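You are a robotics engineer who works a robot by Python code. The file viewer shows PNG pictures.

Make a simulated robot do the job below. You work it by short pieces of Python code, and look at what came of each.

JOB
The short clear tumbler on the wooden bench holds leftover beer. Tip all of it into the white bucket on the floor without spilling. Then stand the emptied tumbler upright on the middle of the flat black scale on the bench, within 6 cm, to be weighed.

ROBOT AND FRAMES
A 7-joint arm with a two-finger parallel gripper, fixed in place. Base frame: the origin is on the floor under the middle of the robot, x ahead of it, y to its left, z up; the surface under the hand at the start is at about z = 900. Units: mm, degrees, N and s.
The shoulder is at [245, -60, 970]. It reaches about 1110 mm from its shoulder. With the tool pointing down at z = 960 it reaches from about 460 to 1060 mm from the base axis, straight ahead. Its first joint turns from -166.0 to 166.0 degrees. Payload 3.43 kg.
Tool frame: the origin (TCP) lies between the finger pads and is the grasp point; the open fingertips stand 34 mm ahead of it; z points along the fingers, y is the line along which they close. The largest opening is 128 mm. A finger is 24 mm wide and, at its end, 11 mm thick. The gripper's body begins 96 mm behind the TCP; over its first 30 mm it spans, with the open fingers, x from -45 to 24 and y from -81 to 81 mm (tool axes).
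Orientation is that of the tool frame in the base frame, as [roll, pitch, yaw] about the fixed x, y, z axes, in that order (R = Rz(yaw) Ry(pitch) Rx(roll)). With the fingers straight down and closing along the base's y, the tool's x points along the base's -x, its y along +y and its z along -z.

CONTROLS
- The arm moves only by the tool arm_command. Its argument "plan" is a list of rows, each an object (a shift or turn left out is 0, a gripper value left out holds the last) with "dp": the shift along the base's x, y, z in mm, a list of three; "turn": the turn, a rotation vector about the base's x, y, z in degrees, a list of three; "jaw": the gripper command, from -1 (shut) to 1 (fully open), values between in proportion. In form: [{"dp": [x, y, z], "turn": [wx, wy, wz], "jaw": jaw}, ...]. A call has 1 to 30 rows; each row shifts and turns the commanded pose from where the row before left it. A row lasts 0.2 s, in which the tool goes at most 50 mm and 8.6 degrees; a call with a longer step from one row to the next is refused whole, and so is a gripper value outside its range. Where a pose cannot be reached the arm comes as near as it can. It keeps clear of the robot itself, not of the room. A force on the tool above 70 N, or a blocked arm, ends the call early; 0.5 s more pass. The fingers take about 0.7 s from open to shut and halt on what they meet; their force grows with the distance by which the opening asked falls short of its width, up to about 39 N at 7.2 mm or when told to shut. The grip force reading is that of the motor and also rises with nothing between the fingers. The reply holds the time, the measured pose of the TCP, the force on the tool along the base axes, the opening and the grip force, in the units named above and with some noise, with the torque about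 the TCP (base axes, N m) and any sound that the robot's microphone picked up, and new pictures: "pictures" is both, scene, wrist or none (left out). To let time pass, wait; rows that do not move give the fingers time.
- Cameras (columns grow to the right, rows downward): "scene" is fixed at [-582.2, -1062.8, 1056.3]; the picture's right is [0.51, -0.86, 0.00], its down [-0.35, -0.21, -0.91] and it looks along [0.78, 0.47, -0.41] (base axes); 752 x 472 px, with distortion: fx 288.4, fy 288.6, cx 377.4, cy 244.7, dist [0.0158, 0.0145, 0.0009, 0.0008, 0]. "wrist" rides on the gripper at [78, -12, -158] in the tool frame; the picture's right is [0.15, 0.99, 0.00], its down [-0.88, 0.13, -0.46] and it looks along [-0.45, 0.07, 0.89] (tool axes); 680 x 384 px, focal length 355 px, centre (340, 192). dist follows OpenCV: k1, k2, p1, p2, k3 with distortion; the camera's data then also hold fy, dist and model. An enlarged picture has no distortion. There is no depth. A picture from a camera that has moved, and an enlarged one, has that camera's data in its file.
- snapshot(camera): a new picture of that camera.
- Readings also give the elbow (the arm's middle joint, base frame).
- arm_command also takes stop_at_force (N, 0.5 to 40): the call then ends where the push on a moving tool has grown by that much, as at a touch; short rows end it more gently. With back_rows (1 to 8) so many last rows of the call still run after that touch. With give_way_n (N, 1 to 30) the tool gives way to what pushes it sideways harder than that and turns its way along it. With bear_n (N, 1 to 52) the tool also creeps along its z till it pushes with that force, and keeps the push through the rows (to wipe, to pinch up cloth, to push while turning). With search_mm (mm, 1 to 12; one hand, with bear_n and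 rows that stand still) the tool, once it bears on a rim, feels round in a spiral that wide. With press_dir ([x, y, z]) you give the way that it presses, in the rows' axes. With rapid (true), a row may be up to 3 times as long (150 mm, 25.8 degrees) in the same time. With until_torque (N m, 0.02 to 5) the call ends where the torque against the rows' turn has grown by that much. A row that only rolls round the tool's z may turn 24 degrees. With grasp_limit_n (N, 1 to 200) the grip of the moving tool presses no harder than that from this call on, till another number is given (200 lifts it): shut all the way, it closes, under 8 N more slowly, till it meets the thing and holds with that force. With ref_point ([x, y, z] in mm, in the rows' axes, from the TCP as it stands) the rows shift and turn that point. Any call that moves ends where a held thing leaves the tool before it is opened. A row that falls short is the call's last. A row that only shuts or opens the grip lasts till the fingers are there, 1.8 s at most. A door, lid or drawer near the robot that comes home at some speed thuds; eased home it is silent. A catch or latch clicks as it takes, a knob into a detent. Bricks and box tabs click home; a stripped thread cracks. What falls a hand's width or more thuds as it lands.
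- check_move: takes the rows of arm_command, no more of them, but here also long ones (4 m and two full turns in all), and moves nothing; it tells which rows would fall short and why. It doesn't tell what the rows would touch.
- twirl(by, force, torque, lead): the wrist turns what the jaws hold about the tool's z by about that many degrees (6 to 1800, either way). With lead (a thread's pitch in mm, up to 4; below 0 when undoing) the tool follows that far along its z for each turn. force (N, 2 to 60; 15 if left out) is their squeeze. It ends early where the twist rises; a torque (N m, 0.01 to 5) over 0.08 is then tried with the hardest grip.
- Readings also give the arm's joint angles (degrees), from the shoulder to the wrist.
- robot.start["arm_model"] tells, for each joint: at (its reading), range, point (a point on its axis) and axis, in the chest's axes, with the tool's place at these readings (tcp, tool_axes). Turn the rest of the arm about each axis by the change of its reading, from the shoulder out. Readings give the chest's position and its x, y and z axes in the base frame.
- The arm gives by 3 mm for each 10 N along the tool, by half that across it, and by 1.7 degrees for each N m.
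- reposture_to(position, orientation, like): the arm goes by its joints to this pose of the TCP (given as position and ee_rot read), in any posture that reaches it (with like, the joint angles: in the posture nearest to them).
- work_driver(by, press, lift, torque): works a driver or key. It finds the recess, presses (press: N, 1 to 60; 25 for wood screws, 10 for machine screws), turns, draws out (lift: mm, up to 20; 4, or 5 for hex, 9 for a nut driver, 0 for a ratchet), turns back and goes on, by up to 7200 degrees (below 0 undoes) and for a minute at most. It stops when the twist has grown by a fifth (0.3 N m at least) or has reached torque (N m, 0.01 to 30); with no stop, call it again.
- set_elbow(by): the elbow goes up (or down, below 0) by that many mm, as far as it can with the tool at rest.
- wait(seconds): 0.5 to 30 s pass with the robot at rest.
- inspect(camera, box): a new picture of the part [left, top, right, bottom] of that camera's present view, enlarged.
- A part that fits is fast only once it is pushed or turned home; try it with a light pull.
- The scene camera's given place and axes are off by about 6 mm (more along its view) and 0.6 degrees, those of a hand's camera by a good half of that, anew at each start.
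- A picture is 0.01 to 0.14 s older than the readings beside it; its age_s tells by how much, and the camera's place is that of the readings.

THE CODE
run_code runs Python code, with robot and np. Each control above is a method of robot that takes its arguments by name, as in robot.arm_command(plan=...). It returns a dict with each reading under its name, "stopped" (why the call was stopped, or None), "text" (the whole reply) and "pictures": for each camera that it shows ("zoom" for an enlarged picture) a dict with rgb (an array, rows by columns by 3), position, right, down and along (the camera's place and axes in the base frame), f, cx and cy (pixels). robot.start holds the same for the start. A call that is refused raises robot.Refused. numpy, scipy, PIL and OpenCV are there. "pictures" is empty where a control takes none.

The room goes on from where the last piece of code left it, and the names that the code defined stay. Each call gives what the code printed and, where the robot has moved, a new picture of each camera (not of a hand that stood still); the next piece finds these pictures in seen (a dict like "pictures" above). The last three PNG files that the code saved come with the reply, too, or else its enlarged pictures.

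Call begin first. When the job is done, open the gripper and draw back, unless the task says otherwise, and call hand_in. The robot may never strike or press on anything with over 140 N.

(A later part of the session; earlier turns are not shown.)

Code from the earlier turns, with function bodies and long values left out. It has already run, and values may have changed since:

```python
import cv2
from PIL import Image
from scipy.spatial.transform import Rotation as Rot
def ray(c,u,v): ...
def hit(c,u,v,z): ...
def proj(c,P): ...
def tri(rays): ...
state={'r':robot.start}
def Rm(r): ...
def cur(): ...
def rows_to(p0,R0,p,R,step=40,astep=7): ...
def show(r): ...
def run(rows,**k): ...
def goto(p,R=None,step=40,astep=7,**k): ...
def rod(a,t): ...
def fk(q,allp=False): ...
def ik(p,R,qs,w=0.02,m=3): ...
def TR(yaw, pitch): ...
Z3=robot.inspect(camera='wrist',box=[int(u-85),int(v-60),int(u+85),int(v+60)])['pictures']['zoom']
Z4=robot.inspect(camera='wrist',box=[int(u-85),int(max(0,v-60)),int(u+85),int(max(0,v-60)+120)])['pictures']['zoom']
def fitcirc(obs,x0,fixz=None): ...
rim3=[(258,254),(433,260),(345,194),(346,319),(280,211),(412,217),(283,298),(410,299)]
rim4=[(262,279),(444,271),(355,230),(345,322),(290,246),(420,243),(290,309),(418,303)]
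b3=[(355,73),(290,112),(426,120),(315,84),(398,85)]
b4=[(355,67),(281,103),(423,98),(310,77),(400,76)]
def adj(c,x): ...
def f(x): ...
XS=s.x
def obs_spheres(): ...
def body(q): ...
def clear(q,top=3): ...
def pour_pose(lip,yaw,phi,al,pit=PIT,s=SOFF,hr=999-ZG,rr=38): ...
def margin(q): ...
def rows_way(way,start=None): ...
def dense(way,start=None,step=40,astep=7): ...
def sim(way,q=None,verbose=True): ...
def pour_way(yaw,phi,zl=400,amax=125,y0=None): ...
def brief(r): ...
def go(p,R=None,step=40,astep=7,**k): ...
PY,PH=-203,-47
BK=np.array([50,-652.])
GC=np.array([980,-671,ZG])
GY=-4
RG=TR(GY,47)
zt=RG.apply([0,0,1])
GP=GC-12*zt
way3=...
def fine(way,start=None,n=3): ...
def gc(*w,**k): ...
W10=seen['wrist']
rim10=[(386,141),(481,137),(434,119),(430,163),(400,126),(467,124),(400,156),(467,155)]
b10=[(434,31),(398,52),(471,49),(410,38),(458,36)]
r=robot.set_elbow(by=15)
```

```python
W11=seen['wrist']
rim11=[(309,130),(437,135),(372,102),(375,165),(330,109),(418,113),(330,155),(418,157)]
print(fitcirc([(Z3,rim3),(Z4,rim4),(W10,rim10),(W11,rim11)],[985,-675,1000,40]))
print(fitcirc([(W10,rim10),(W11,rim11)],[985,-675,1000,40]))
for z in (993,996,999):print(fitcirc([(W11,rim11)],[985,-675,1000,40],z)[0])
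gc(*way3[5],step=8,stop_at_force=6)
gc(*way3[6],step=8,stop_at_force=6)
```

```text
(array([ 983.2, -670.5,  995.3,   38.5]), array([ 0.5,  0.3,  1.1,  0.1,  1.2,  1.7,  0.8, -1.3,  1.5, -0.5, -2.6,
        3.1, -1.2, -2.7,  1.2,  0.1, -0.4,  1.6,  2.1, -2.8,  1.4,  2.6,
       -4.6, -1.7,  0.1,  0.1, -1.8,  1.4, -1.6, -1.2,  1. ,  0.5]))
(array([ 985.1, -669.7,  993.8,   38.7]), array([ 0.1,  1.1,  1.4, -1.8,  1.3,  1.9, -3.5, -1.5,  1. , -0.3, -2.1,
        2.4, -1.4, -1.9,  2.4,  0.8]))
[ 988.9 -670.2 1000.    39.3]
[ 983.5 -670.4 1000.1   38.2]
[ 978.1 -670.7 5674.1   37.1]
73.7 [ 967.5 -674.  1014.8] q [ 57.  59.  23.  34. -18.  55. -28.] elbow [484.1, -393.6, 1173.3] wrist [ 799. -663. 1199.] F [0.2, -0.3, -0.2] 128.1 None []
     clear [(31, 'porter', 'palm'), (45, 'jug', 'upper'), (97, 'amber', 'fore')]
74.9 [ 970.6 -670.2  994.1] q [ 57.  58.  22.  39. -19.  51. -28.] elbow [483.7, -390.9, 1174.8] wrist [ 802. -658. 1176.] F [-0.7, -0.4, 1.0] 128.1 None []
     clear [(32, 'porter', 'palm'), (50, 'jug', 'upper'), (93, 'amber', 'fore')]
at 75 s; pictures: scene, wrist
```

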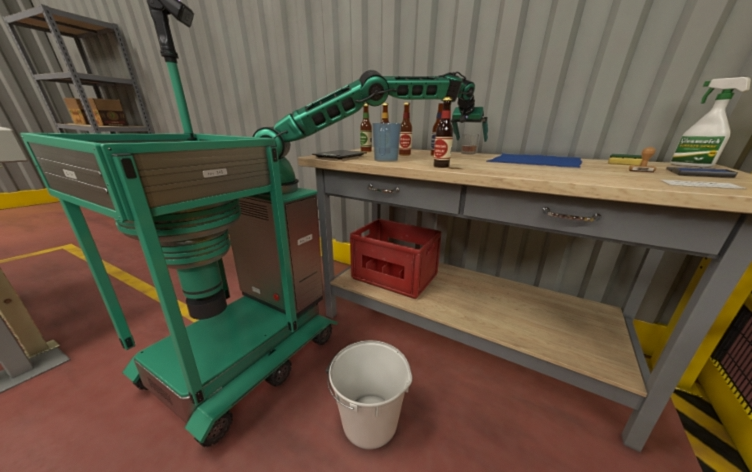

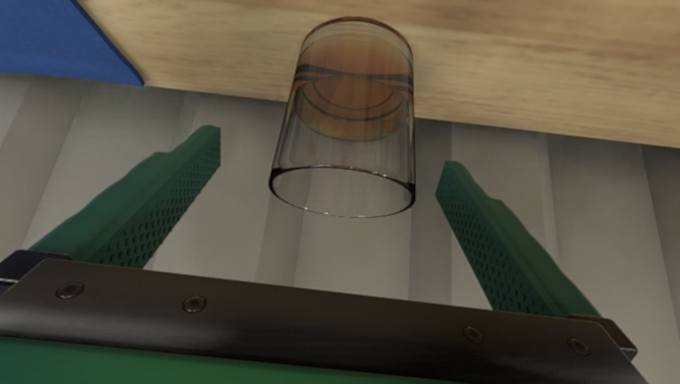

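```python
W12=seen['wrist']
rim12=[(269,183),(416,196),(340,166),(345,217),(295,168),(395,176),(295,206),(395,213)]
print(fitcirc([(W10,rim10),(W11,rim11),(W12,rim12)],[985,-675,1000,40]))
GC=np.array([982,-670.5,960.]);GP=GC-10*zt;print(GP)
gc(GP,RG,step=6,stop_at_force=6)
Z=robot.inspect(camera='scene',box=[420,80,510,165])
```

```text
(array([ 981.1, -669.6,  996. ,   38.1]), array([ 0.8,  0.6,  1.6, -2. ,  1.9,  1.7, -3. , -2.1,  1.1, -0.9, -2.3,
        2.2, -1.4, -2.3,  2.4,  0.3, -1. ,  0.8, -0.3,  1.3, -1.1,  2.4,
       -0.4, -0.2]))
[ 975.2 -670.   967.3]
76.5 [ 978.1 -669.7  967. ] q [ 56.  59.  21.  42. -18.  47. -29.] elbow [484.4, -393.0, 1171.0] wrist [ 807. -655. 1149.] F [1.0, 1.0, -0.3] 128.1 None []
     clear [(20, 'porter', 'wrist'), (46, 'jug', 'upper'), (85, 'amber', 'fore')]
at 76 s; pictures: scene, wrist, 122_zoom.png
```

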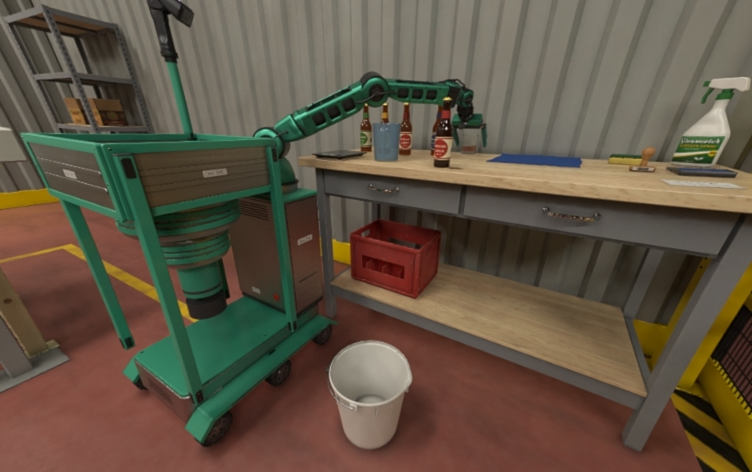

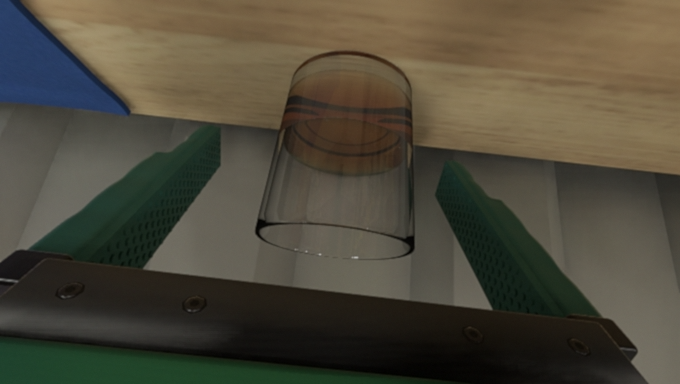

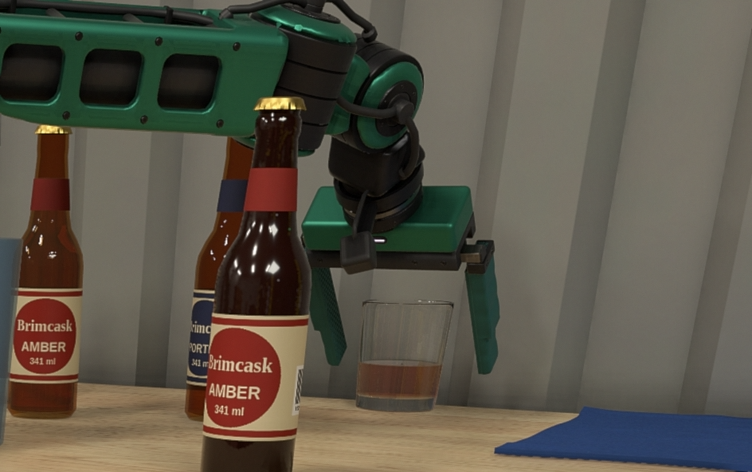

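```python
r=run([{'jaw':0.6},{'jaw':0.45},{'jaw':0.35},{}]);brief(r)
r=run([{'jaw':0.28},{'jaw':0.22},{'jaw':0.16},{'jaw':0.1},{'jaw':-1},{},{}],grasp_limit_n=30);show(r);print(r['text'])
```

```text
78.0 [ 977.9 -669.3  967.5] q [ 56.  59.  21.  41. -18.  48. -29.] elbow [485.6, -394.6, 1173.1] wrist [ 807. -656. 1149.] F [-0.1, 0.9, -0.1] 86.1 None []
{'clock': 80.5, 'position': [977.0, -669.3, 968.2], 'ee_rot': [-179.5, 43.1, 176.2], 'ft_force': [0.4, -1.3, 0.2], 'wrist_torque': [-0.03, -0.08, -0.01], 'opening': 76.6, 'grasp_force': 26.9, 'joint angles': [56.3, 58.6, 20.4, 42.2, -18.4, 46.8, -28.9], 'elbow': [485.3, -391.3, 1173.5], 'stopped': None}
clock: 80.5
position: [977.0, -669.3, 968.2]
ee_rot: [-179.5, 43.1, 176.2]
ft_force: [0.4, -1.3, 0.2]
mean force: [-0.33, 0.22, 0.06]
wrist_torque: [-0.03, -0.08, -0.01]
opening: 76.6
grasp_force: 26.9
joint angles: [56.3, 58.6, 20.4, 42.2, -18.4, 46.8, -28.9]
elbow: [485.3, -391.3, 1173.5]
joints allow a turn about the tool's z of: [260.0, -170.0]
chest position: [259.2, 0.5, 965.4]
chest axes: [[0.9999, 0.0, -0.0138], [0.0, 1.0, 0.0001], [0.0138, -0.0001, 0.9999]]
at 81 s; pictures: scene, wrist
```

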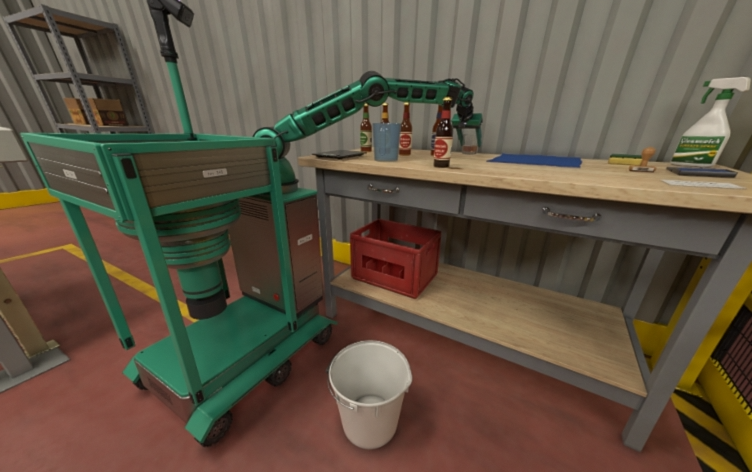

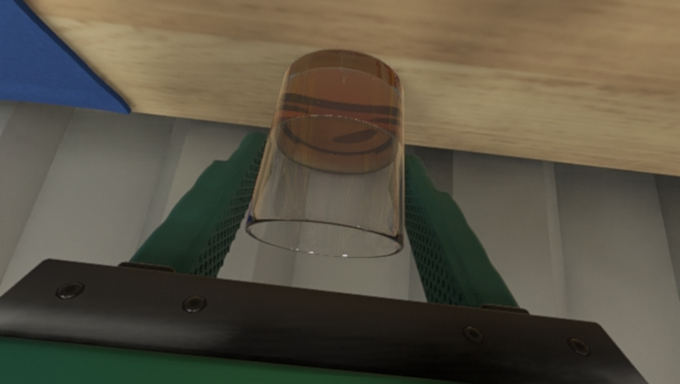

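```python
GRASP=cur();WG=seen['wrist']
def smooth_rows(way,n=None,v=20,w=3.5,start=None):
    # ease in and out along the polyline; v, w: mean step per row
    p0,R0=cur() if start is None else start
    P=[p0]+[np.array(p,float) for p,_ in way];Rs=[R0]+[R for _,R in way]
    L=[max(np.linalg.norm(P[i+1]-P[i])/v,np.degrees((Rs[i+1]*Rs[i].inv()).magnitude())/w,1e-3) for i in range(len(way))]
    cum=np.r_[0,np.cumsum(L)]
    if n is None:n=int(min(30,max(5,np.ceil(cum[-1])+3)))
    k=min(5,n//2);wt=np.ones(n);ramp=np.sin((np.arange(k)+0.7)/(k+0.7)*np.pi/2)**2;wt[:k]=ramp;wt[n-k:]=ramp[::-1]
    s=np.cumsum(wt)/wt.sum()*cum[-1];out=[]
    for x in s:
        i=min(np.searchsorted(cum,x-1e-9)-1,len(L)-1);i=max(i,0);t=(x-cum[i])/L[i]
        out.append((P[i]+(P[i+1]-P[i])*t,Rot.from_rotvec((Rs[i+1]*Rs[i].inv()).as_rotvec()*t)*Rs[i]))
    return rows_way(out,(p0,R0))
def sgo(way,n=None,v=20,w=3.5,**k):
    r=run(smooth_rows(way,n,v,w),**k);brief(r);print('     clear',clear(np.array(r['joint angles'])),'grip',r['grasp_force']);return r
p,R=cur()
sgo([(p+[-2,0,30],R)],v=5)
r=robot.wait(seconds=1.5);print(r['text'])
Z=robot.inspect(camera='scene',box=[420,80,510,165])
```

```text
82.8 [ 974.4 -669.3  995.9] q [ 56.  58.  22.  38. -18.  51. -28.] elbow [485.3, -391.3, 1173.5] wrist [ 804. -657. 1179.] F [-1.2, 1.0, 0.1] 77.7 None []
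     clear [(34, 'porter', 'palm'), (49, 'jug', 'upper'), (91, 'amber', 'fore')] grip 21.6
clock: 84.3
position: [974.7, -669.1, 995.9]
ee_rot: [-179.6, 43.1, 176.1]
ft_force: [-0.2, 0.2, 0.8]
mean force: [-0.71, 0.17, 0.12]
wrist_torque: [-0.05, 0.01, 0.0]
opening: 77.4
grasp_force: 27.4
joint angles: [56.2, 58.5, 21.7, 38.2, -18.3, 51.2, -28.2]
elbow: [485.0, -389.3, 1176.0]
chest position: [259.2, 0.5, 965.4]
chest axes: [[0.9999, 0.0, -0.0138], [0.0, 1.0, 0.0001], [0.0138, -0.0001, 0.9999]]
at 84 s; pictures: scene, wrist, 129_zoom.png
```

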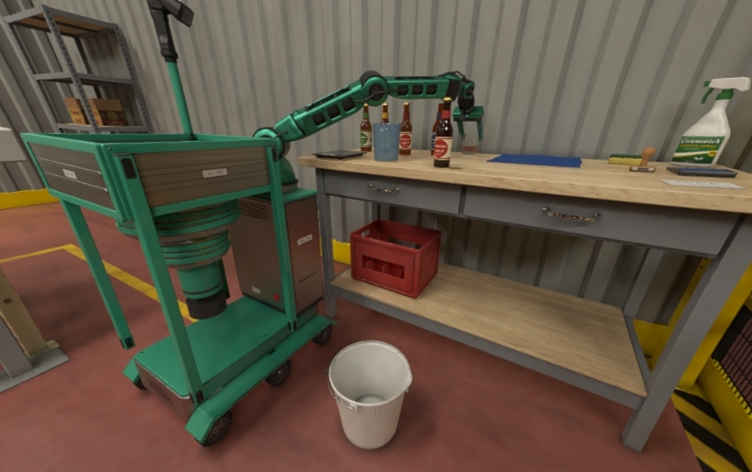

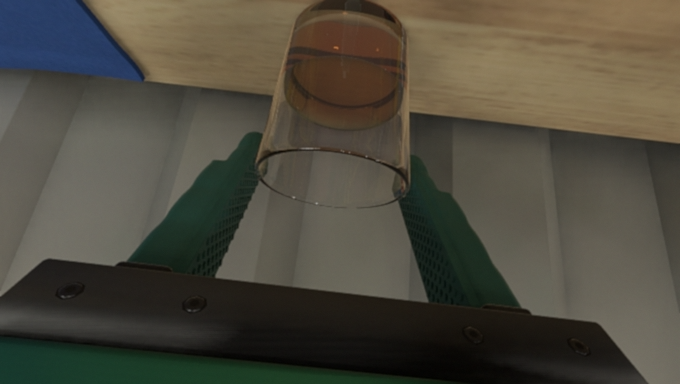

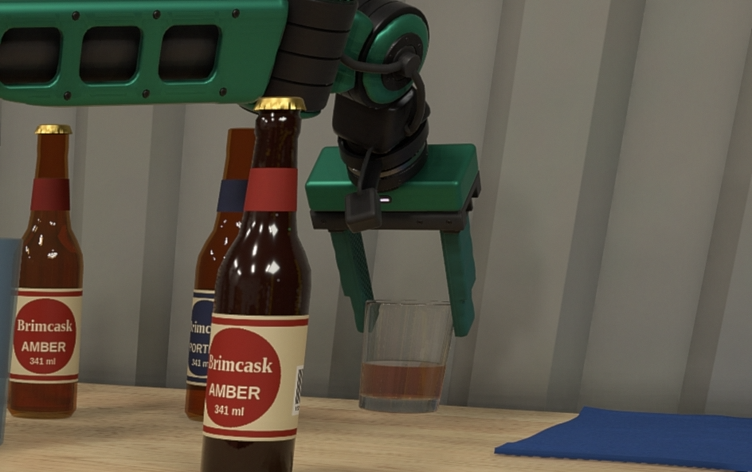

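```python
W13=seen['wrist']
Z13=robot.inspect(camera='wrist',box=[200,90,470,242])['pictures']['zoom'];Image.fromarray(Z13['rgb']).save('z13.png')
rim13=[(255,169),(410,185),(330,148),(345,208),(280,151),(385,163),(280,195),(385,205)]
x,res=fitcirc([(W13,rim13)],[985,-675,1000,40],996);print(x,res)
p,R=cur();print('rim centre in tool',R.inv().apply(np.r_[x[:2],996]-p))
print(proj(W13,[p+R.apply([a,b,34]) for a in(-12,12) for b in(-38.7,38.7)]))
Z=robot.inspect(camera='scene',box=[450,115,490,160])['pictures']['zoom'];Image.fromarray(Z['rgb']).save('z14.png')
```

```text
[ 978.1 -673.9 1000.    38.8] [-0.6  0.2  0.6 -0.4 -0.2 -0.4  0.8 -0. ]
rim centre in tool [-3.  -4.4  2.7]
[[272.7 166.8]
 [401.3 184.4]
 [275.5 127.5]
 [410.7 147.1]]
at 84 s; pictures: z13.png, z14.png
```

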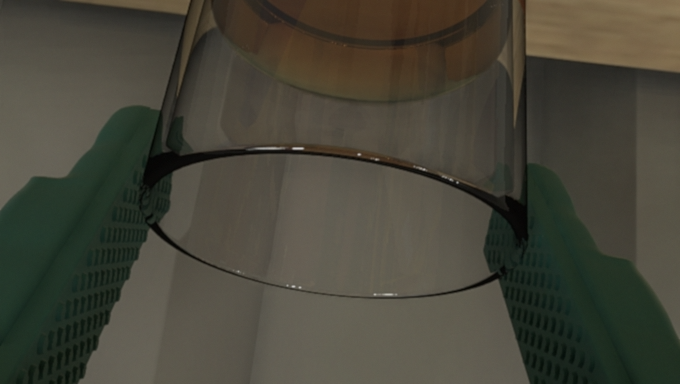

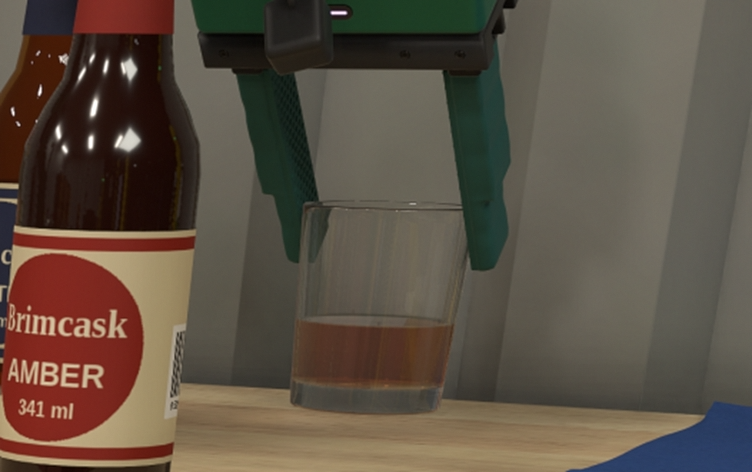

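```python
r=run([{'dp':[0,0,-1]}]*3+[{}]*4,stop_at_force=8);print(r['text'])
r=robot.wait(seconds=1.0);state['r']=r;print(r['text'])
```

```text
clock: 85.9
position: [974.4, -668.9, 995.7]
ee_rot: [-179.6, 43.1, 176.3]
ft_force: [1.2, 0.7, 2.9]
mean force: [1.16, 0.44, 3.5]
wrist_torque: [-0.13, -0.02, 0.0]
opening: 77.4
grasp_force: 27.6
joint angles: [56.3, 58.3, 21.6, 38.7, -18.4, 50.7, -28.3]
elbow: [483.0, -393.1, 1176.1]
joints allow a turn about the tool's z of: [250.0, -170.0]
chest position: [259.2, 0.6, 965.5]
chest axes: [[0.9999, 0.0, -0.0137], [0.0, 1.0, 0.0], [0.0137, 0.0, 0.9999]]
clock: 86.9
position: [974.4, -668.9, 995.7]
ee_rot: [-179.6, 43.1, 176.3]
ft_force: [1.4, 0.9, 2.9]
mean force: [1.32, 0.78, 3.34]
wrist_torque: [-0.07, -0.02, 0.0]
opening: 77.4
grasp_force: 27.3
joint angles: [56.3, 58.3, 21.6, 38.7, -18.4, 50.7, -28.3]
elbow: [483.0, -393.1, 1176.1]
chest position: [259.2, 0.6, 965.5]
chest axes: [[0.9999, 0.0, -0.0137], [0.0, 1.0, 0.0], [0.0137, 0.0, 0.9999]]
at 87 s; pictures: scene, wrist
```

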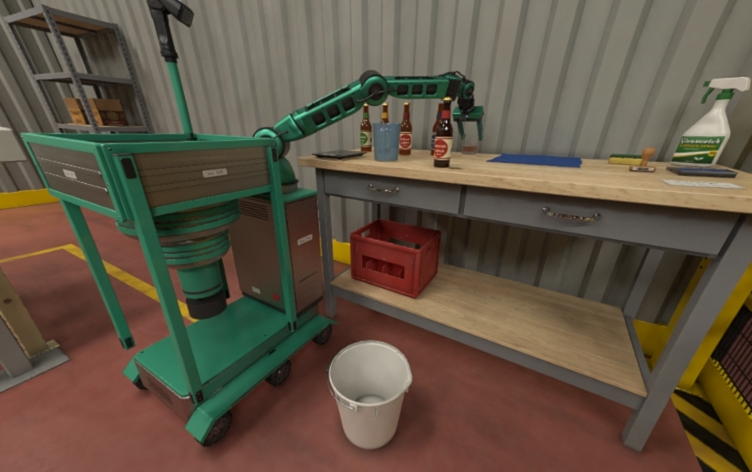

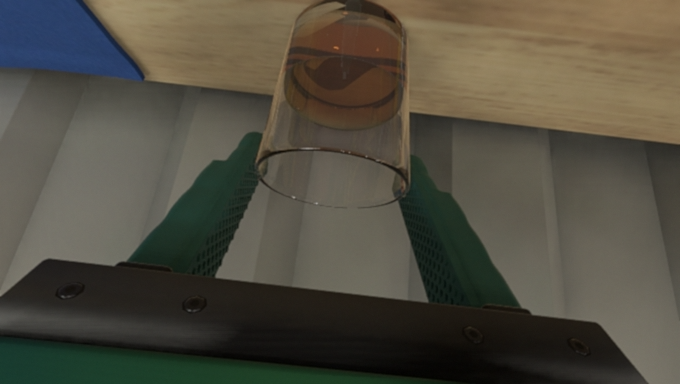

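```python
def log(r): print(r['clock'],r['position'],'F',r['ft_force'],r.get('mean force'),'T',r['wrist_torque'],'open',r['opening'],'grip',r['grasp_force'],r['stopped'])
for i in range(5):
    r=run([{'dp':[0,0,1]}]*2+[{}]*3);log(r)
Z=robot.inspect(camera='scene',box=[450,115,490,160])['pictures']['zoom']
```

```text
88.0 [974.3, -669.0, 995.8] F [2.0, 0.8, 2.5] [1.39, 0.25, 1.9] T [-0.09, -0.02, 0.06] open 77.4 grip 27.5 None
89.7 [974.6, -669.6, 996.8] F [-0.1, 0.6, -0.6] [0.34, 0.07, -0.08] T [0.0, 0.01, -0.02] open 77.4 grip 27.2 None
90.8 [975.1, -669.8, 1000.0] F [0.6, 1.1, -2.9] [0.26, 0.22, -3.61] T [0.0, 0.02, -0.02] open 77.4 grip 27.3 None
91.9 [974.2, -670.2, 1001.1] F [0.3, 0.9, -4.2] [-0.17, 0.15, -3.55] T [0.01, 0.03, -0.04] open 77.4 grip 26.9 None
93.7 [973.9, -669.8, 1003.0] F [-0.1, 0.1, -4.1] [-0.05, -0.06, -3.5] T [0.0, -0.01, 0.0] open 77.4 grip 26.5 None
at 94 s; pictures: scene, wrist, 141_zoom.png
```

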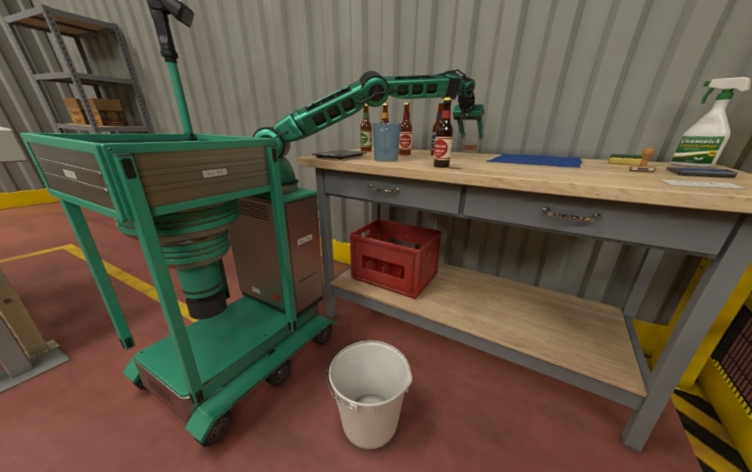

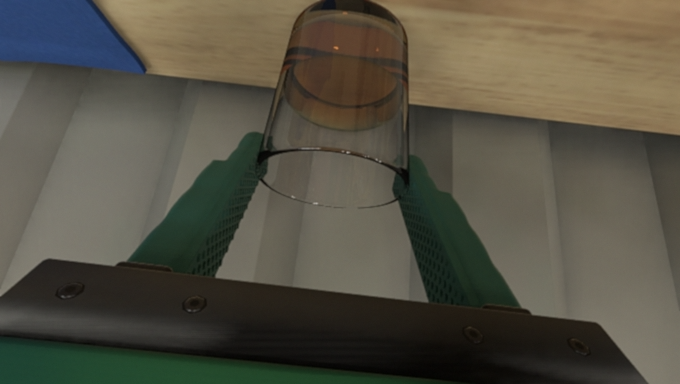

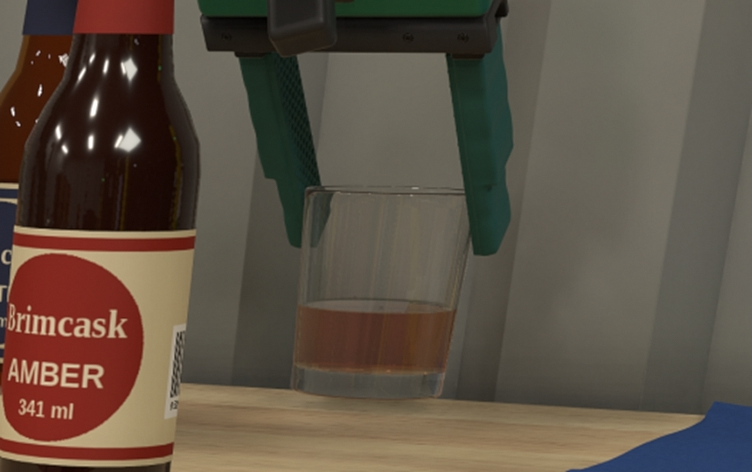

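```python
r=run([{'dp':[0,0,-1]}]*8+[{}]*3,stop_at_force=4);log(r)
r=robot.wait(seconds=0.6);state['r']=r;log(r)
if r['mean force'][2]<-1:
    r=run([{'dp':[0,0,-1]}]*2+[{}]*3);log(r)
assert r['mean force'][2]>-1
r=run([{'jaw':0.35},{'jaw':0.5},{'jaw':0.5},{},{}],grasp_limit_n=200);log(r)
r=gc([973,-669.6,961],RG,step=6,stop_at_force=6);log(r)
```

```text
96.0 [974.0, -669.6, 996.8] F [0.2, 0.9, -3.4] [-0.02, -0.1, -3.27] T [0.0, 0.01, 0.0] open 77.4 grip 27.0 None
96.6 [974.0, -669.6, 996.8] F [-0.5, 1.4, -2.0] [0.19, 0.14, -2.81] T [-0.02, 0.01, -0.03] open 77.4 grip 26.5 None
97.7 [974.0, -669.3, 996.6] F [0.0, 1.1, 2.9] [0.26, 0.59, 2.7] T [-0.08, 0.01, -0.06] open 77.4 grip 27.1 None
99.9 [974.5, -669.1, 996.0] F [0.4, -1.0, -0.6] [0.01, 0.03, -0.31] T [0.02, -0.03, -0.01] open 95.5 grip 0.1 None
101.8 [ 973.8 -670.3  959.8] q [ 57.  59.  20.  42. -19.  47. -29.] elbow [480.9, -393.3, 1169.4] wrist [ 804. -659. 1142.] F [-0.6, -1.4, -0.4] 95.5 None []
     clear [(20, 'porter', 'palm'), (44, 'jug', 'upper'), (87, 'amber', 'fore')]
101.8 [973.8, -670.3, 959.8] F [-0.6, -1.4, -0.4] None T [-0.02, 0.04, -0.02] open 95.5 grip 0.0 None
at 102 s; pictures: scene, wrist
```

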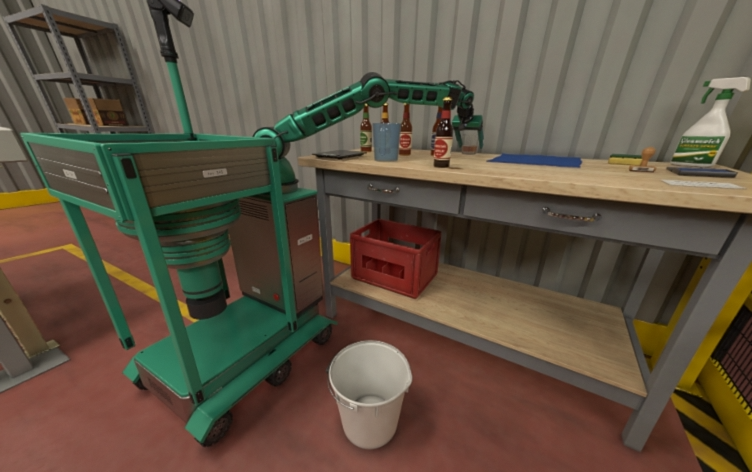

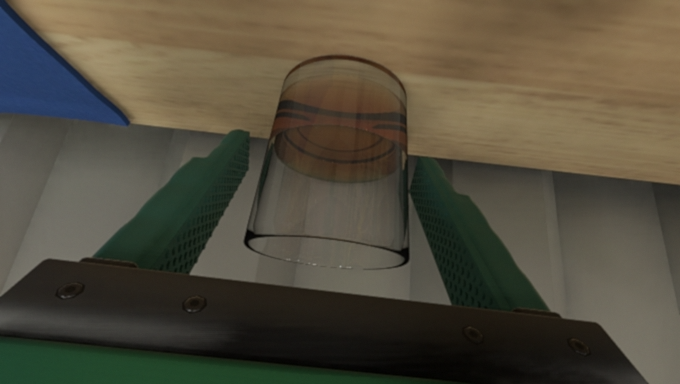

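```python
r=run([{'jaw':0.38},{'jaw':0.28},{'jaw':0.18},{'jaw':0.08},{'jaw':-1},{},{},{},{}]);log(r)
r=robot.wait(seconds=2);state['r']=r;log(r)
GRASP=cur();WG=robot.snapshot(camera='wrist')['pictures']['wrist']
for i in range(4):
    r=run([{'dp':[0,0,1.5]}]*2+[{}]*3);log(r)
r=robot.wait(seconds=2);state['r']=r;log(r)
Z=robot.inspect(camera='scene',box=[450,115,490,160])['pictures']['zoom']
```

```text
104.9 [973.7, -670.8, 959.8] F [0.8, -1.9, 1.3] [0.2, -0.21, 0.51] T [-0.13, 0.1, -0.02] open 76.2 grip 37.3 None
106.9 [973.7, -670.7, 959.8] F [1.2, -1.7, 1.2] [0.34, -0.79, 1.13] T [-0.14, 0.09, 0.03] open 76.2 grip 37.9 None
108.0 [972.6, -669.9, 961.0] F [0.2, 0.0, -4.9] [0.3, -0.32, -3.7] T [0.0, 0.03, -0.02] open 76.2 grip 38.0 None
109.1 [973.7, -671.5, 962.8] F [0.6, 0.2, -3.3] [0.02, 0.13, -3.67] T [-0.04, 0.04, 0.01] open 76.2 grip 37.8 None
110.2 [974.0, -672.3, 966.4] F [0.0, -0.5, -4.0] [0.07, -0.02, -3.66] T [-0.04, 0.03, -0.01] open 76.2 grip 37.7 None
111.3 [973.2, -670.7, 970.6] F [-0.2, 0.1, -4.1] [-0.4, 0.2, -3.92] T [0.02, 0.03, -0.02] open 76.2 grip 38.2 None
113.3 [973.2, -670.8, 970.7] F [0.1, 0.4, -4.3] [-0.09, 0.16, -3.46] T [0.0, 0.02, 0.0] open 76.2 grip 38.2 None
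at 113 s; pictures: scene, wrist, 157_zoom.png
```

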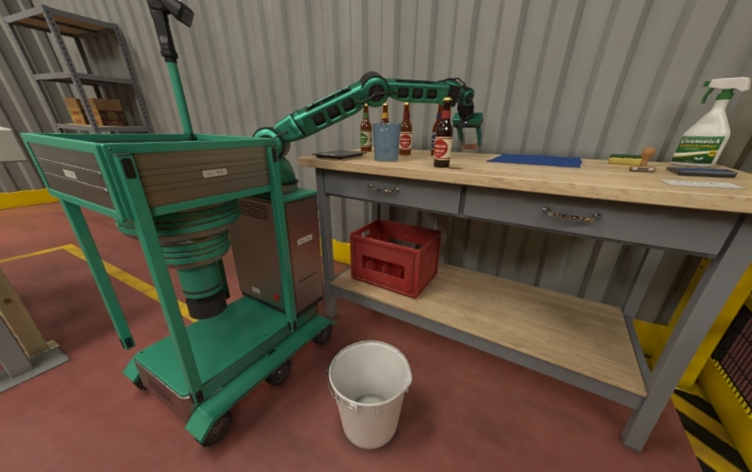

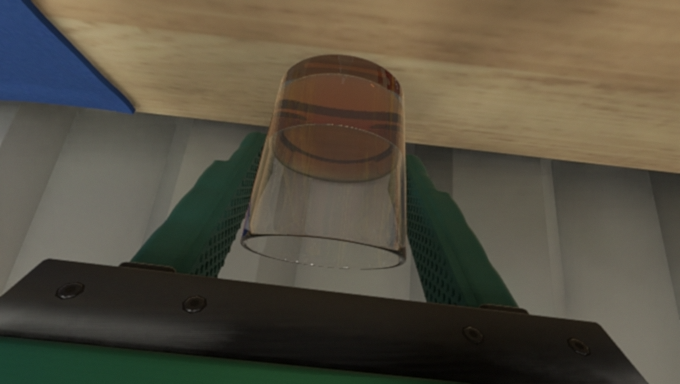

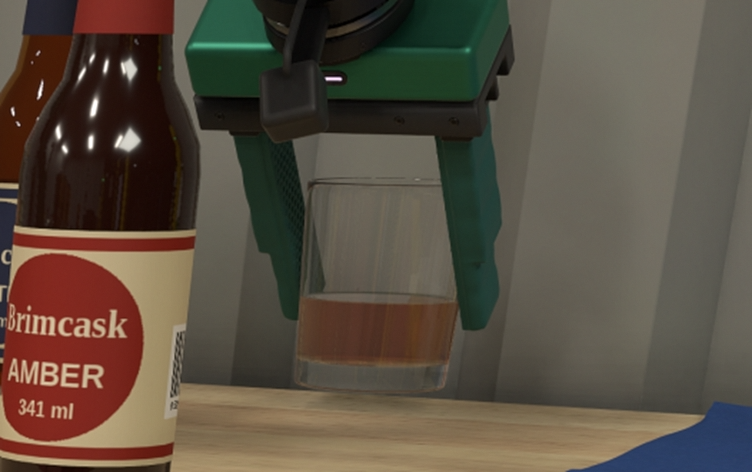

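```python
r=sgo([([971,-671,995],RG),([967,-674,1017],RG)],v=5);log(r)
assert r['ft_force'][2]<-2 and abs(r['opening']-76.2)<0.5
r=sgo([way3[4],way3[3]],v=7,w=1);log(r)
assert r['ft_force'][2]<-2 and abs(r['opening']-76.2)<0.5
r=sgo([way3[2],way3[1],([740,-740,1220],TR(-18,47))],v=12,w=1.5);log(r)
```

```text
116.2 [ 967.7 -672.7 1017.4] q [ 57.  58.  23.  36. -19.  54. -28.] elbow [483.4, -394.4, 1177.8] wrist [ 798. -660. 1201.] F [0.8, 0.0, -3.2] 76.2 None []
     clear [(30, 'porter', 'palm'), (51, 'jug', 'upper'), (99, 'amber', 'fore')] grip 38.5
116.2 [967.7, -672.7, 1017.4] F [0.8, 0.0, -3.2] None T [0.02, 0.01, 0.0] open 76.2 grip 38.5 None
118.8 [ 925.7 -706.4 1053.9] q [ 60.  56.  23.  36. -18.  56. -25.] elbow [458.5, -398.2, 1196.1] wrist [ 758. -678. 1239.] F [0.4, -0.1, -3.8] 76.2 None []
     clear [(36, 'porter', 'palm'), (71, 'jug', 'upper'), (139, 'amber', 'fore')] grip 38.1
118.8 [925.7, -706.4, 1053.9] F [0.4, -0.1, -3.8] None T [0.0, 0.04, 0.0] open 76.2 grip 38.1 None
124.2 [ 740.5 -738.  1221.5] q [ 77.  40.  29.  43. -22.  64. -19.] elbow [335.6, -372.2, 1295.2] wrist [ 579. -683. 1403.] F [0.2, -0.4, -3.4] 76.2 None []
     clear [(114, 'porter', 'finger'), (141, 'front', 'cam'), (187, 'jug', 'upper')] grip 38.3
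124.2 [740.5, -738.0, 1221.5] F [0.2, -0.4, -3.4] None T [-0.01, 0.05, -0.02] open 76.2 grip 38.3 None
at 124 s; pictures: scene, wrist
```

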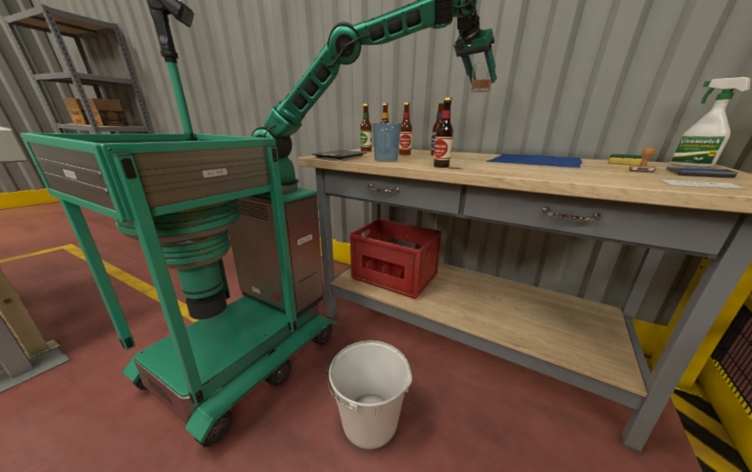

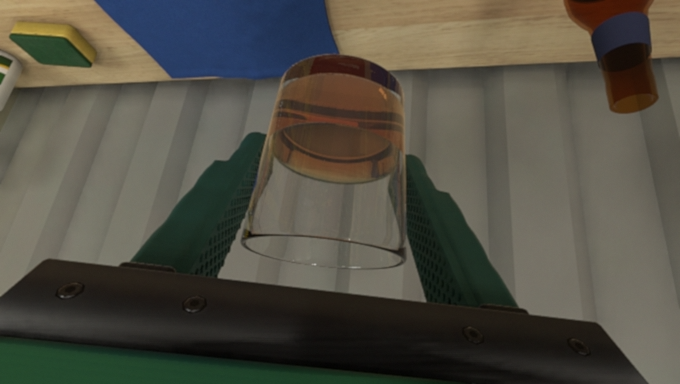

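```python
wayc=[([620,-750,1260],TR(-42,47)),([400,-770,1260],TR(-75,47)),([210,-750,1200],TR(-100,47)),([150,-740,900],TR(-110,47))]
print(robot.check_move(plan=rows_way(wayc))['text']);sim(wayc)
r=sgo(wayc[:2],v=15,w=2.5);log(r)
r=sgo(wayc[2:3],v=15,w=2.5);log(r)
```

```text
every row is in reach
   [ 83.  25.  23.  60. -13.  55. -11.] 0 [ 307. -286. 1360.] [ 493. -636. 1444.] [(164, 'front', 'finger'), (202, 'porter', 'finger')]
   [91. 14. 13. 75. -0. 48. -4.] 0 [ 273. -210. 1398.] [ 356. -605. 1444.] [(108, 'front', 'finger'), (307, 'jug', 'upper')]
   [97. 10.  7. 90.  8. 38.  2.] 0 [ 256. -177. 1408.] [ 240. -581. 1384.] [(195, 'front', 'finger'), (319, 'jug', 'cam')]
   [ 98.  25.   5. 115.  12.  -1.  12.] 0 [ 238. -287. 1362.] [ 209. -579. 1084.] [(184, 'front', 'palm'), (219, 'jug', 'fore')]
130.8 [ 398.7 -772.8 1259.4] q [87. 14.  8. 76. -3. 48. -2.] elbow [257.3, -208.1, 1403.3] wrist [ 356. -606. 1442.] F [0.1, -0.4, -3.5] 76.2 None []
     clear [(106, 'front', 'finger'), (305, 'jug', 'upper'), (384, 'porter', 'finger')] grip 38.3
130.8 [398.7, -772.8, 1259.4] F [0.1, -0.4, -3.5] None T [0.02, 0.0, 0.0] open 76.2 grip 38.3 None
134.3 [ 209.3 -749.9 1199.8] q [93. 10.  2. 90.  7. 38.  2.] elbow [239.4, -175.9, 1414.4] wrist [ 240. -580. 1383.] F [-0.3, 0.0, -4.3] 76.2 None []
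     clear [(194, 'front', 'finger'), (319, 'jug', 'cam'), (435, 'green', 'upper')] grip 37.9
134.3 [209.3, -749.9, 1199.8] F [-0.3, 0.0, -4.3] None T [0.04, -0.03, 0.01] open 76.2 grip 37.9 None
at 134 s; pictures: scene, wrist
```

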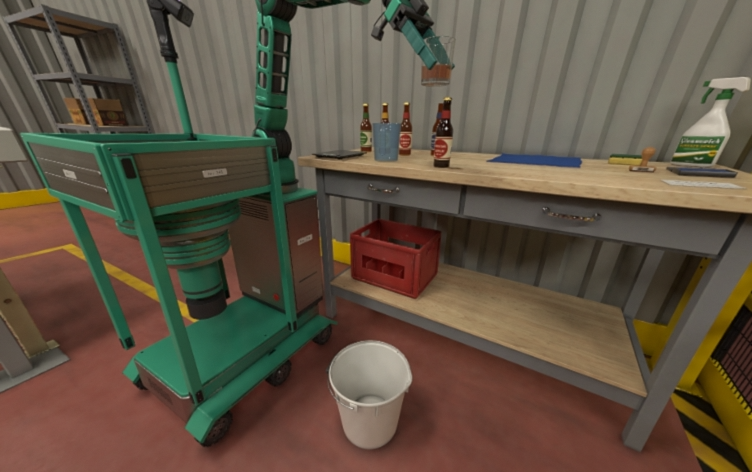

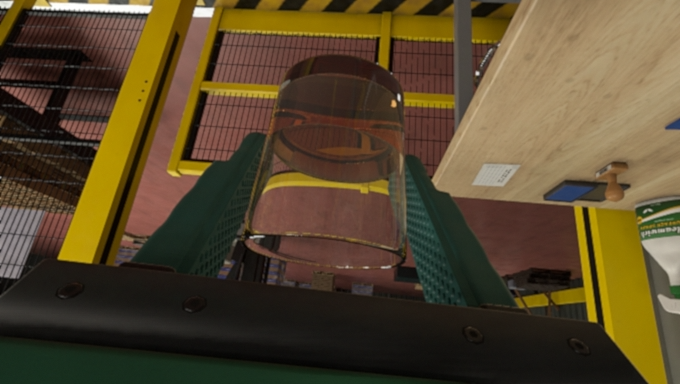

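```python
def pp2(zl,yaw,al,back=20):
    l=np.array([np.cos(np.radians(PY+PH)),np.sin(np.radians(PY+PH))])
    return pour_pose(np.r_[BK-back*l,zl],yaw,PH,al,s=6.3,hr=40.8,rr=39)
pre=[wayc[3],([80,-700,700],TR(-160,47)),pp2(450,-175,0,10),pp2(420,-189,15,10),pp2(395,PY,30,10)]
pour=[pp2(z,PY,a,15) for z,a in((375,42),(360,52),(352,62),(348,72),(348,82),(350,92),(358,102),(372,112),(390,122),(398,127))]
print(robot.check_move(plan=rows_way(pre+pour))['text'])
th=np.linspace(0,2*np.pi,90);RING=np.c_[BK[0]+142*np.cos(th),BK[1]+142*np.sin(th),np.full(90,280)]
Rg0=GRASP[1];gl=[]
for z,rr in((906,35),(996,39)):
    for a in th[::5]:gl.append(Rg0.inv().apply(np.array([978+rr*np.cos(a),-670.7+rr*np.sin(a),z])-GRASP[0]))
gl=np.array(gl)
q=np.array(state['r']['joint angles'])
for p,R in pre+pour:
    q,e=ik(np.array(p,float),R,q,w=0.05);n,B=body(q);g=p+R.apply(gl)
    print(np.array(p).round(),'hand-rim',round((np.linalg.norm(B[:,None,:3]-RING[None],axis=2)-B[:,3:4]).min()),'glass low',g[:,2].min().round(),'glass max r',np.hypot(*(g[:,:2]-BK).T).max().round())
```

```text
every row is in reach
[ 150 -740  900] hand-rim 592 glass low 846.0 glass max r 174.0
[  80 -700  700] hand-rim 390 glass low 646.0 glass max r 95.0
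[  87. -687.  414.] hand-rim 107 glass low 360.0 glass max r 87.0
[  84. -701.  396.] hand-rim 99 glass low 334.0 glass max r 104.0
[  75. -711.  385.] hand-rim 99 glass low 319.0 glass max r 119.0
[  77. -717.  376.] hand-rim 85 glass low 311.0 glass max r 130.0
[  77. -716.  371.] hand-rim 75 glass low 308.0 glass max r 131.0
[  76. -714.  372.] hand-rim 68 glass low 313.0 glass max r 129.0
[  74. -710.  377.] hand-rim 64 glass low 324.0 glass max r 124.0
[  72. -704.  384.] hand-rim 63 glass low 340.0 glass max r 116.0
[  70. -698.  393.] hand-rim 66 glass low 351.0 glass max r 109.0
[  67. -690.  407.] hand-rim 77 glass low 359.0 glass max r 103.0
[  64. -682.  424.] hand-rim 80 glass low 372.0 glass max r 97.0
[  61. -673.  445.] hand-rim 80 glass low 390.0 glass max r 89.0
[  59. -668.  453.] hand-rim 80 glass low 398.0 glass max r 84.0
at 134 s; pictures: scene, wrist
```

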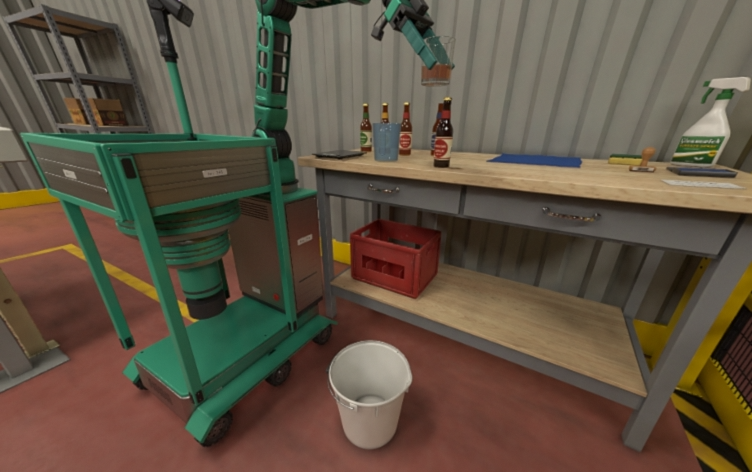

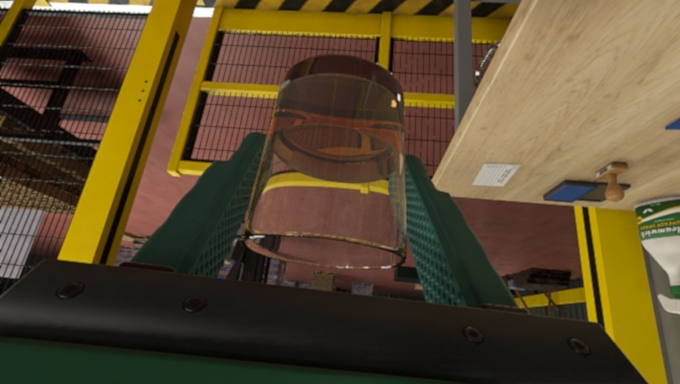

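```python
for w in pre[:3]:
    r=sgo([w],v=15,w=2.5);log(r)
    assert not r['stopped'] and r['elbow'][0]<330
Z=robot.inspect(camera='scene',box=[300,260,460,420])
```

```text
139.4 [ 148.4 -740.4  900.6] q [ 96.  25.   2. 115.  11.  -1.  12.] elbow [223.9, -287.2, 1368.5] wrist [ 210. -578. 1083.] F [-0.9, 0.2, -4.4] 76.2 None []
     clear [(182, 'front', 'palm'), (217, 'jug', 'fore'), (434, 'green', 'upper')] grip 37.9
139.4 [148.4, -740.4, 900.6] F [-0.9, 0.2, -4.4] None T [0.01, 0.02, -0.03] open 76.2 grip 37.9 None
144.2 [  81.4 -698.8  700.5] q [ 88.  52.   2. 104.  42.   7.  62.] elbow [263.9, -443.3, 1221.7] wrist [ 243. -638.  883.] F [0.6, 0.1, -4.6] 76.2 None []
     clear [(123, 'front', 'fore'), (139, 'jug', 'fore'), (381, 'amber', 'fore')] grip 37.6
144.2 [81.4, -698.8, 700.5] F [0.6, 0.1, -4.6] None T [0.02, 0.0, -0.01] open 76.2 grip 37.6 None
149.8 [  86.9 -687.   414.3] q [86. 87.  3. 75. 46. 12. 77.] elbow [281.6, -516.8, 949.1] wrist [ 260. -671.  596.] F [0.0, -1.2, -4.1] 76.2 None []
     clear [(116, 'jug', 'upper'), (150, 'front', 'fore'), (364, 'amber', 'upper')] grip 38.4
149.8 [86.9, -687.0, 414.3] F [0.0, -1.2, -4.1] None T [0.01, -0.03, 0.01] open 76.2 grip 38.4 None
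at 150 s; pictures: scene, wrist, 172_zoom.png
```

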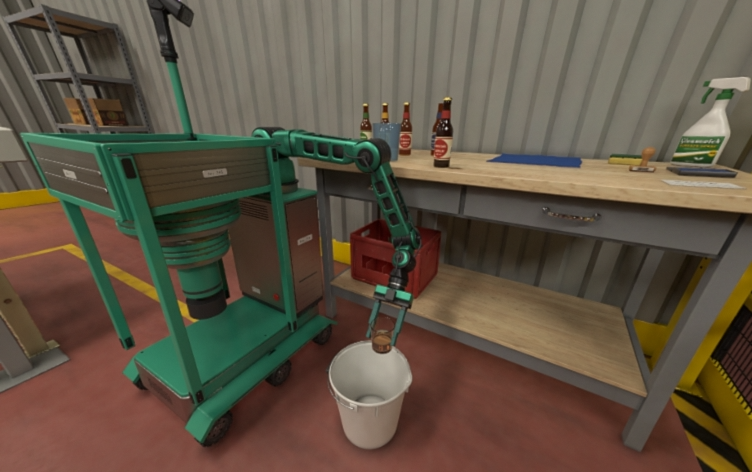

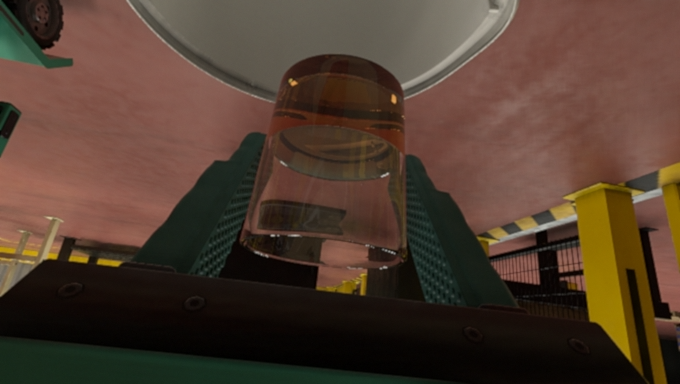

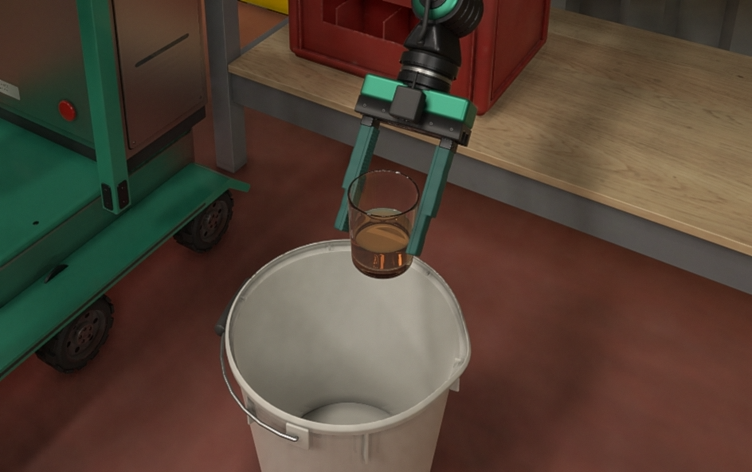

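```python
r=sgo(pre[3:]+pour[:1],v=6,w=2.2);log(r)
r=robot.wait(seconds=1);state['r']=r;log(r)
p,R=cur();g=p+R.apply(gl[len(gl)//2:]);lip=g[g[:,2].argmin()];print('lip',lip)
Z=robot.inspect(camera='scene',box=[300,280,460,440])['pictures']['zoom']
im=Z['rgb'].copy();Zc=adj(Z,XS)
for P,c in((lip,(255,0,0)),([lip[0],lip[1],270],(0,0,255)),([BK[0],BK[1],270],(0,160,0))):
    u,v=proj(Zc,P)[0];cv2.circle(im,(int(u),int(v)),3,c,-1)
Image.fromarray(im).save('zl.png')
```

```text
155.7 [  77.7 -717.5  373.1] q [104.  86.  16.  82.  34. -12. 109.] elbow [148.6, -507.8, 961.6] wrist [ 183. -641.  589.] F [0.9, 0.0, -4.3] 76.2 None []
     clear [(223, 'jug', 'upper'), (252, 'front', 'fore'), (441, 'green', 'upper')] grip 38.6
155.7 [77.7, -717.5, 373.1] F [0.9, 0.0, -4.3] None T [0.07, -0.01, -0.01] open 76.2 grip 38.6 None
156.9 [77.6, -717.5, 373.1] F [-0.5, -0.1, -4.4] [0.13, -0.15, -3.59] T [0.07, -0.01, 0.02] open 76.2 grip 37.9 None
lip [  59.5 -665.5  372.5]
at 157 s; pictures: scene, wrist, zl.png
```

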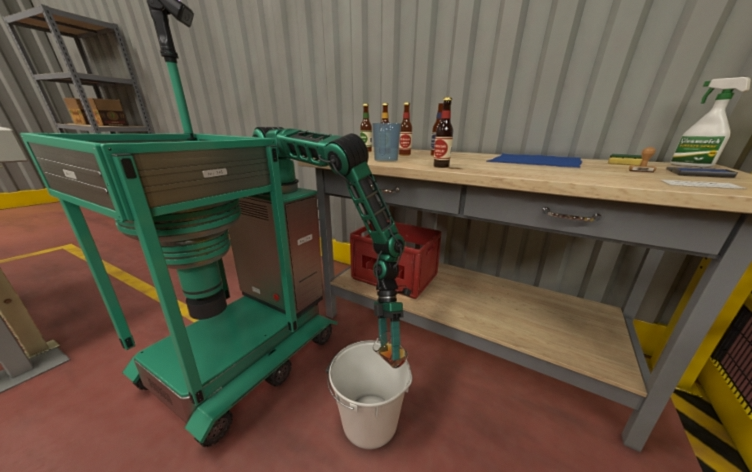

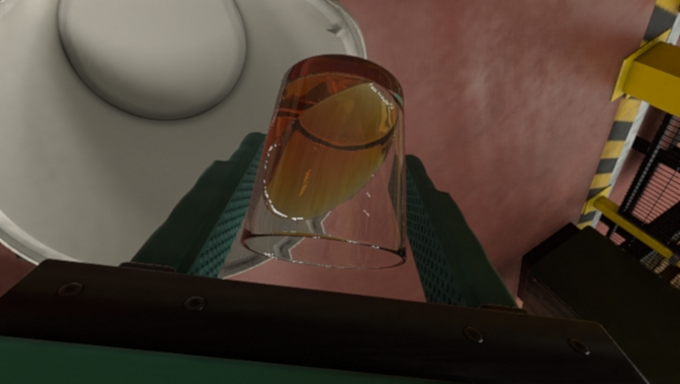

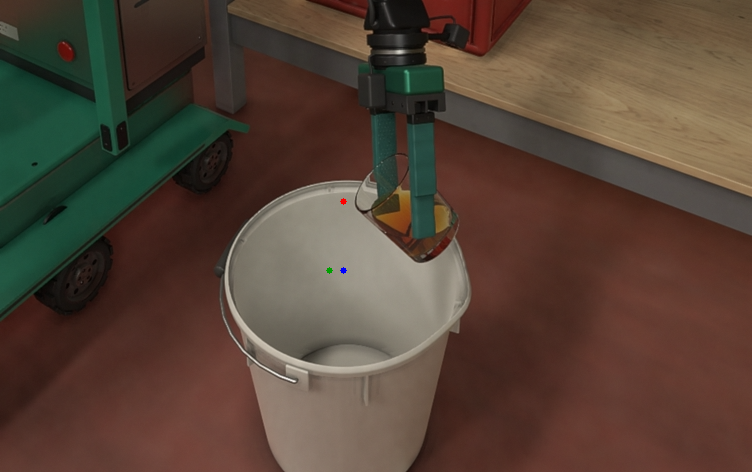

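```python
r=sgo(pour[1:7],n=30,pictures='both');log(r)
Image.fromarray(r['pictures']['wrist']['rgb']).save('p1.png')
Z=robot.inspect(camera='scene',box=[300,280,460,440])['pictures']['zoom'];Image.fromarray(Z['rgb']).save('p2.png')
assert not r['stopped']
r=sgo(pour[7:],n=16);log(r)
r=robot.wait(seconds=6);state['r']=r;log(r)
Z=robot.inspect(camera='scene',box=[300,280,460,440])['pictures']['zoom'];Image.fromarray(Z['rgb']).save('p3.png')
```

```text
163.0 [  66.2 -689.7  408.2] q [102.  96. -11.  95. -20. -83. 122.] elbow [143.7, -499.1, 883.8] wrist [ 116. -454.  483.] F [0.2, 1.4, -2.5] 76.1 None []
     clear [(228, 'jug', 'upper'), (291, 'front', 'upper'), (441, 'green', 'upper')] grip 37.2
163.0 [66.2, -689.7, 408.2] F [0.2, 1.4, -2.5] None T [0.1, -0.02, 0.01] open 76.1 grip 37.2 None
167.3 [  60.5 -668.1  453.4] q [  97.  104.  -19.   90.  -28. -109.  136.] elbow [176.3, -486.2, 822.6] wrist [ 105. -421.  434.] F [0.3, -0.1, -3.2] 76.1 None []
     clear [(220, 'jug', 'upper'), (284, 'front', 'upper'), (439, 'green', 'upper')] grip 37.3
167.3 [60.5, -668.1, 453.4] F [0.3, -0.1, -3.2] None T [0.09, 0.0, 0.02] open 76.1 grip 37.3 None
173.3 [60.5, -668.3, 453.6] F [-0.8, -0.3, -3.1] [-0.02, 0.01, -2.67] T [0.07, 0.01, 0.01] open 75.8 grip 37.4 None
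at 173 s; pictures: scene, wrist, p1.png, p2.png, p3.png
```

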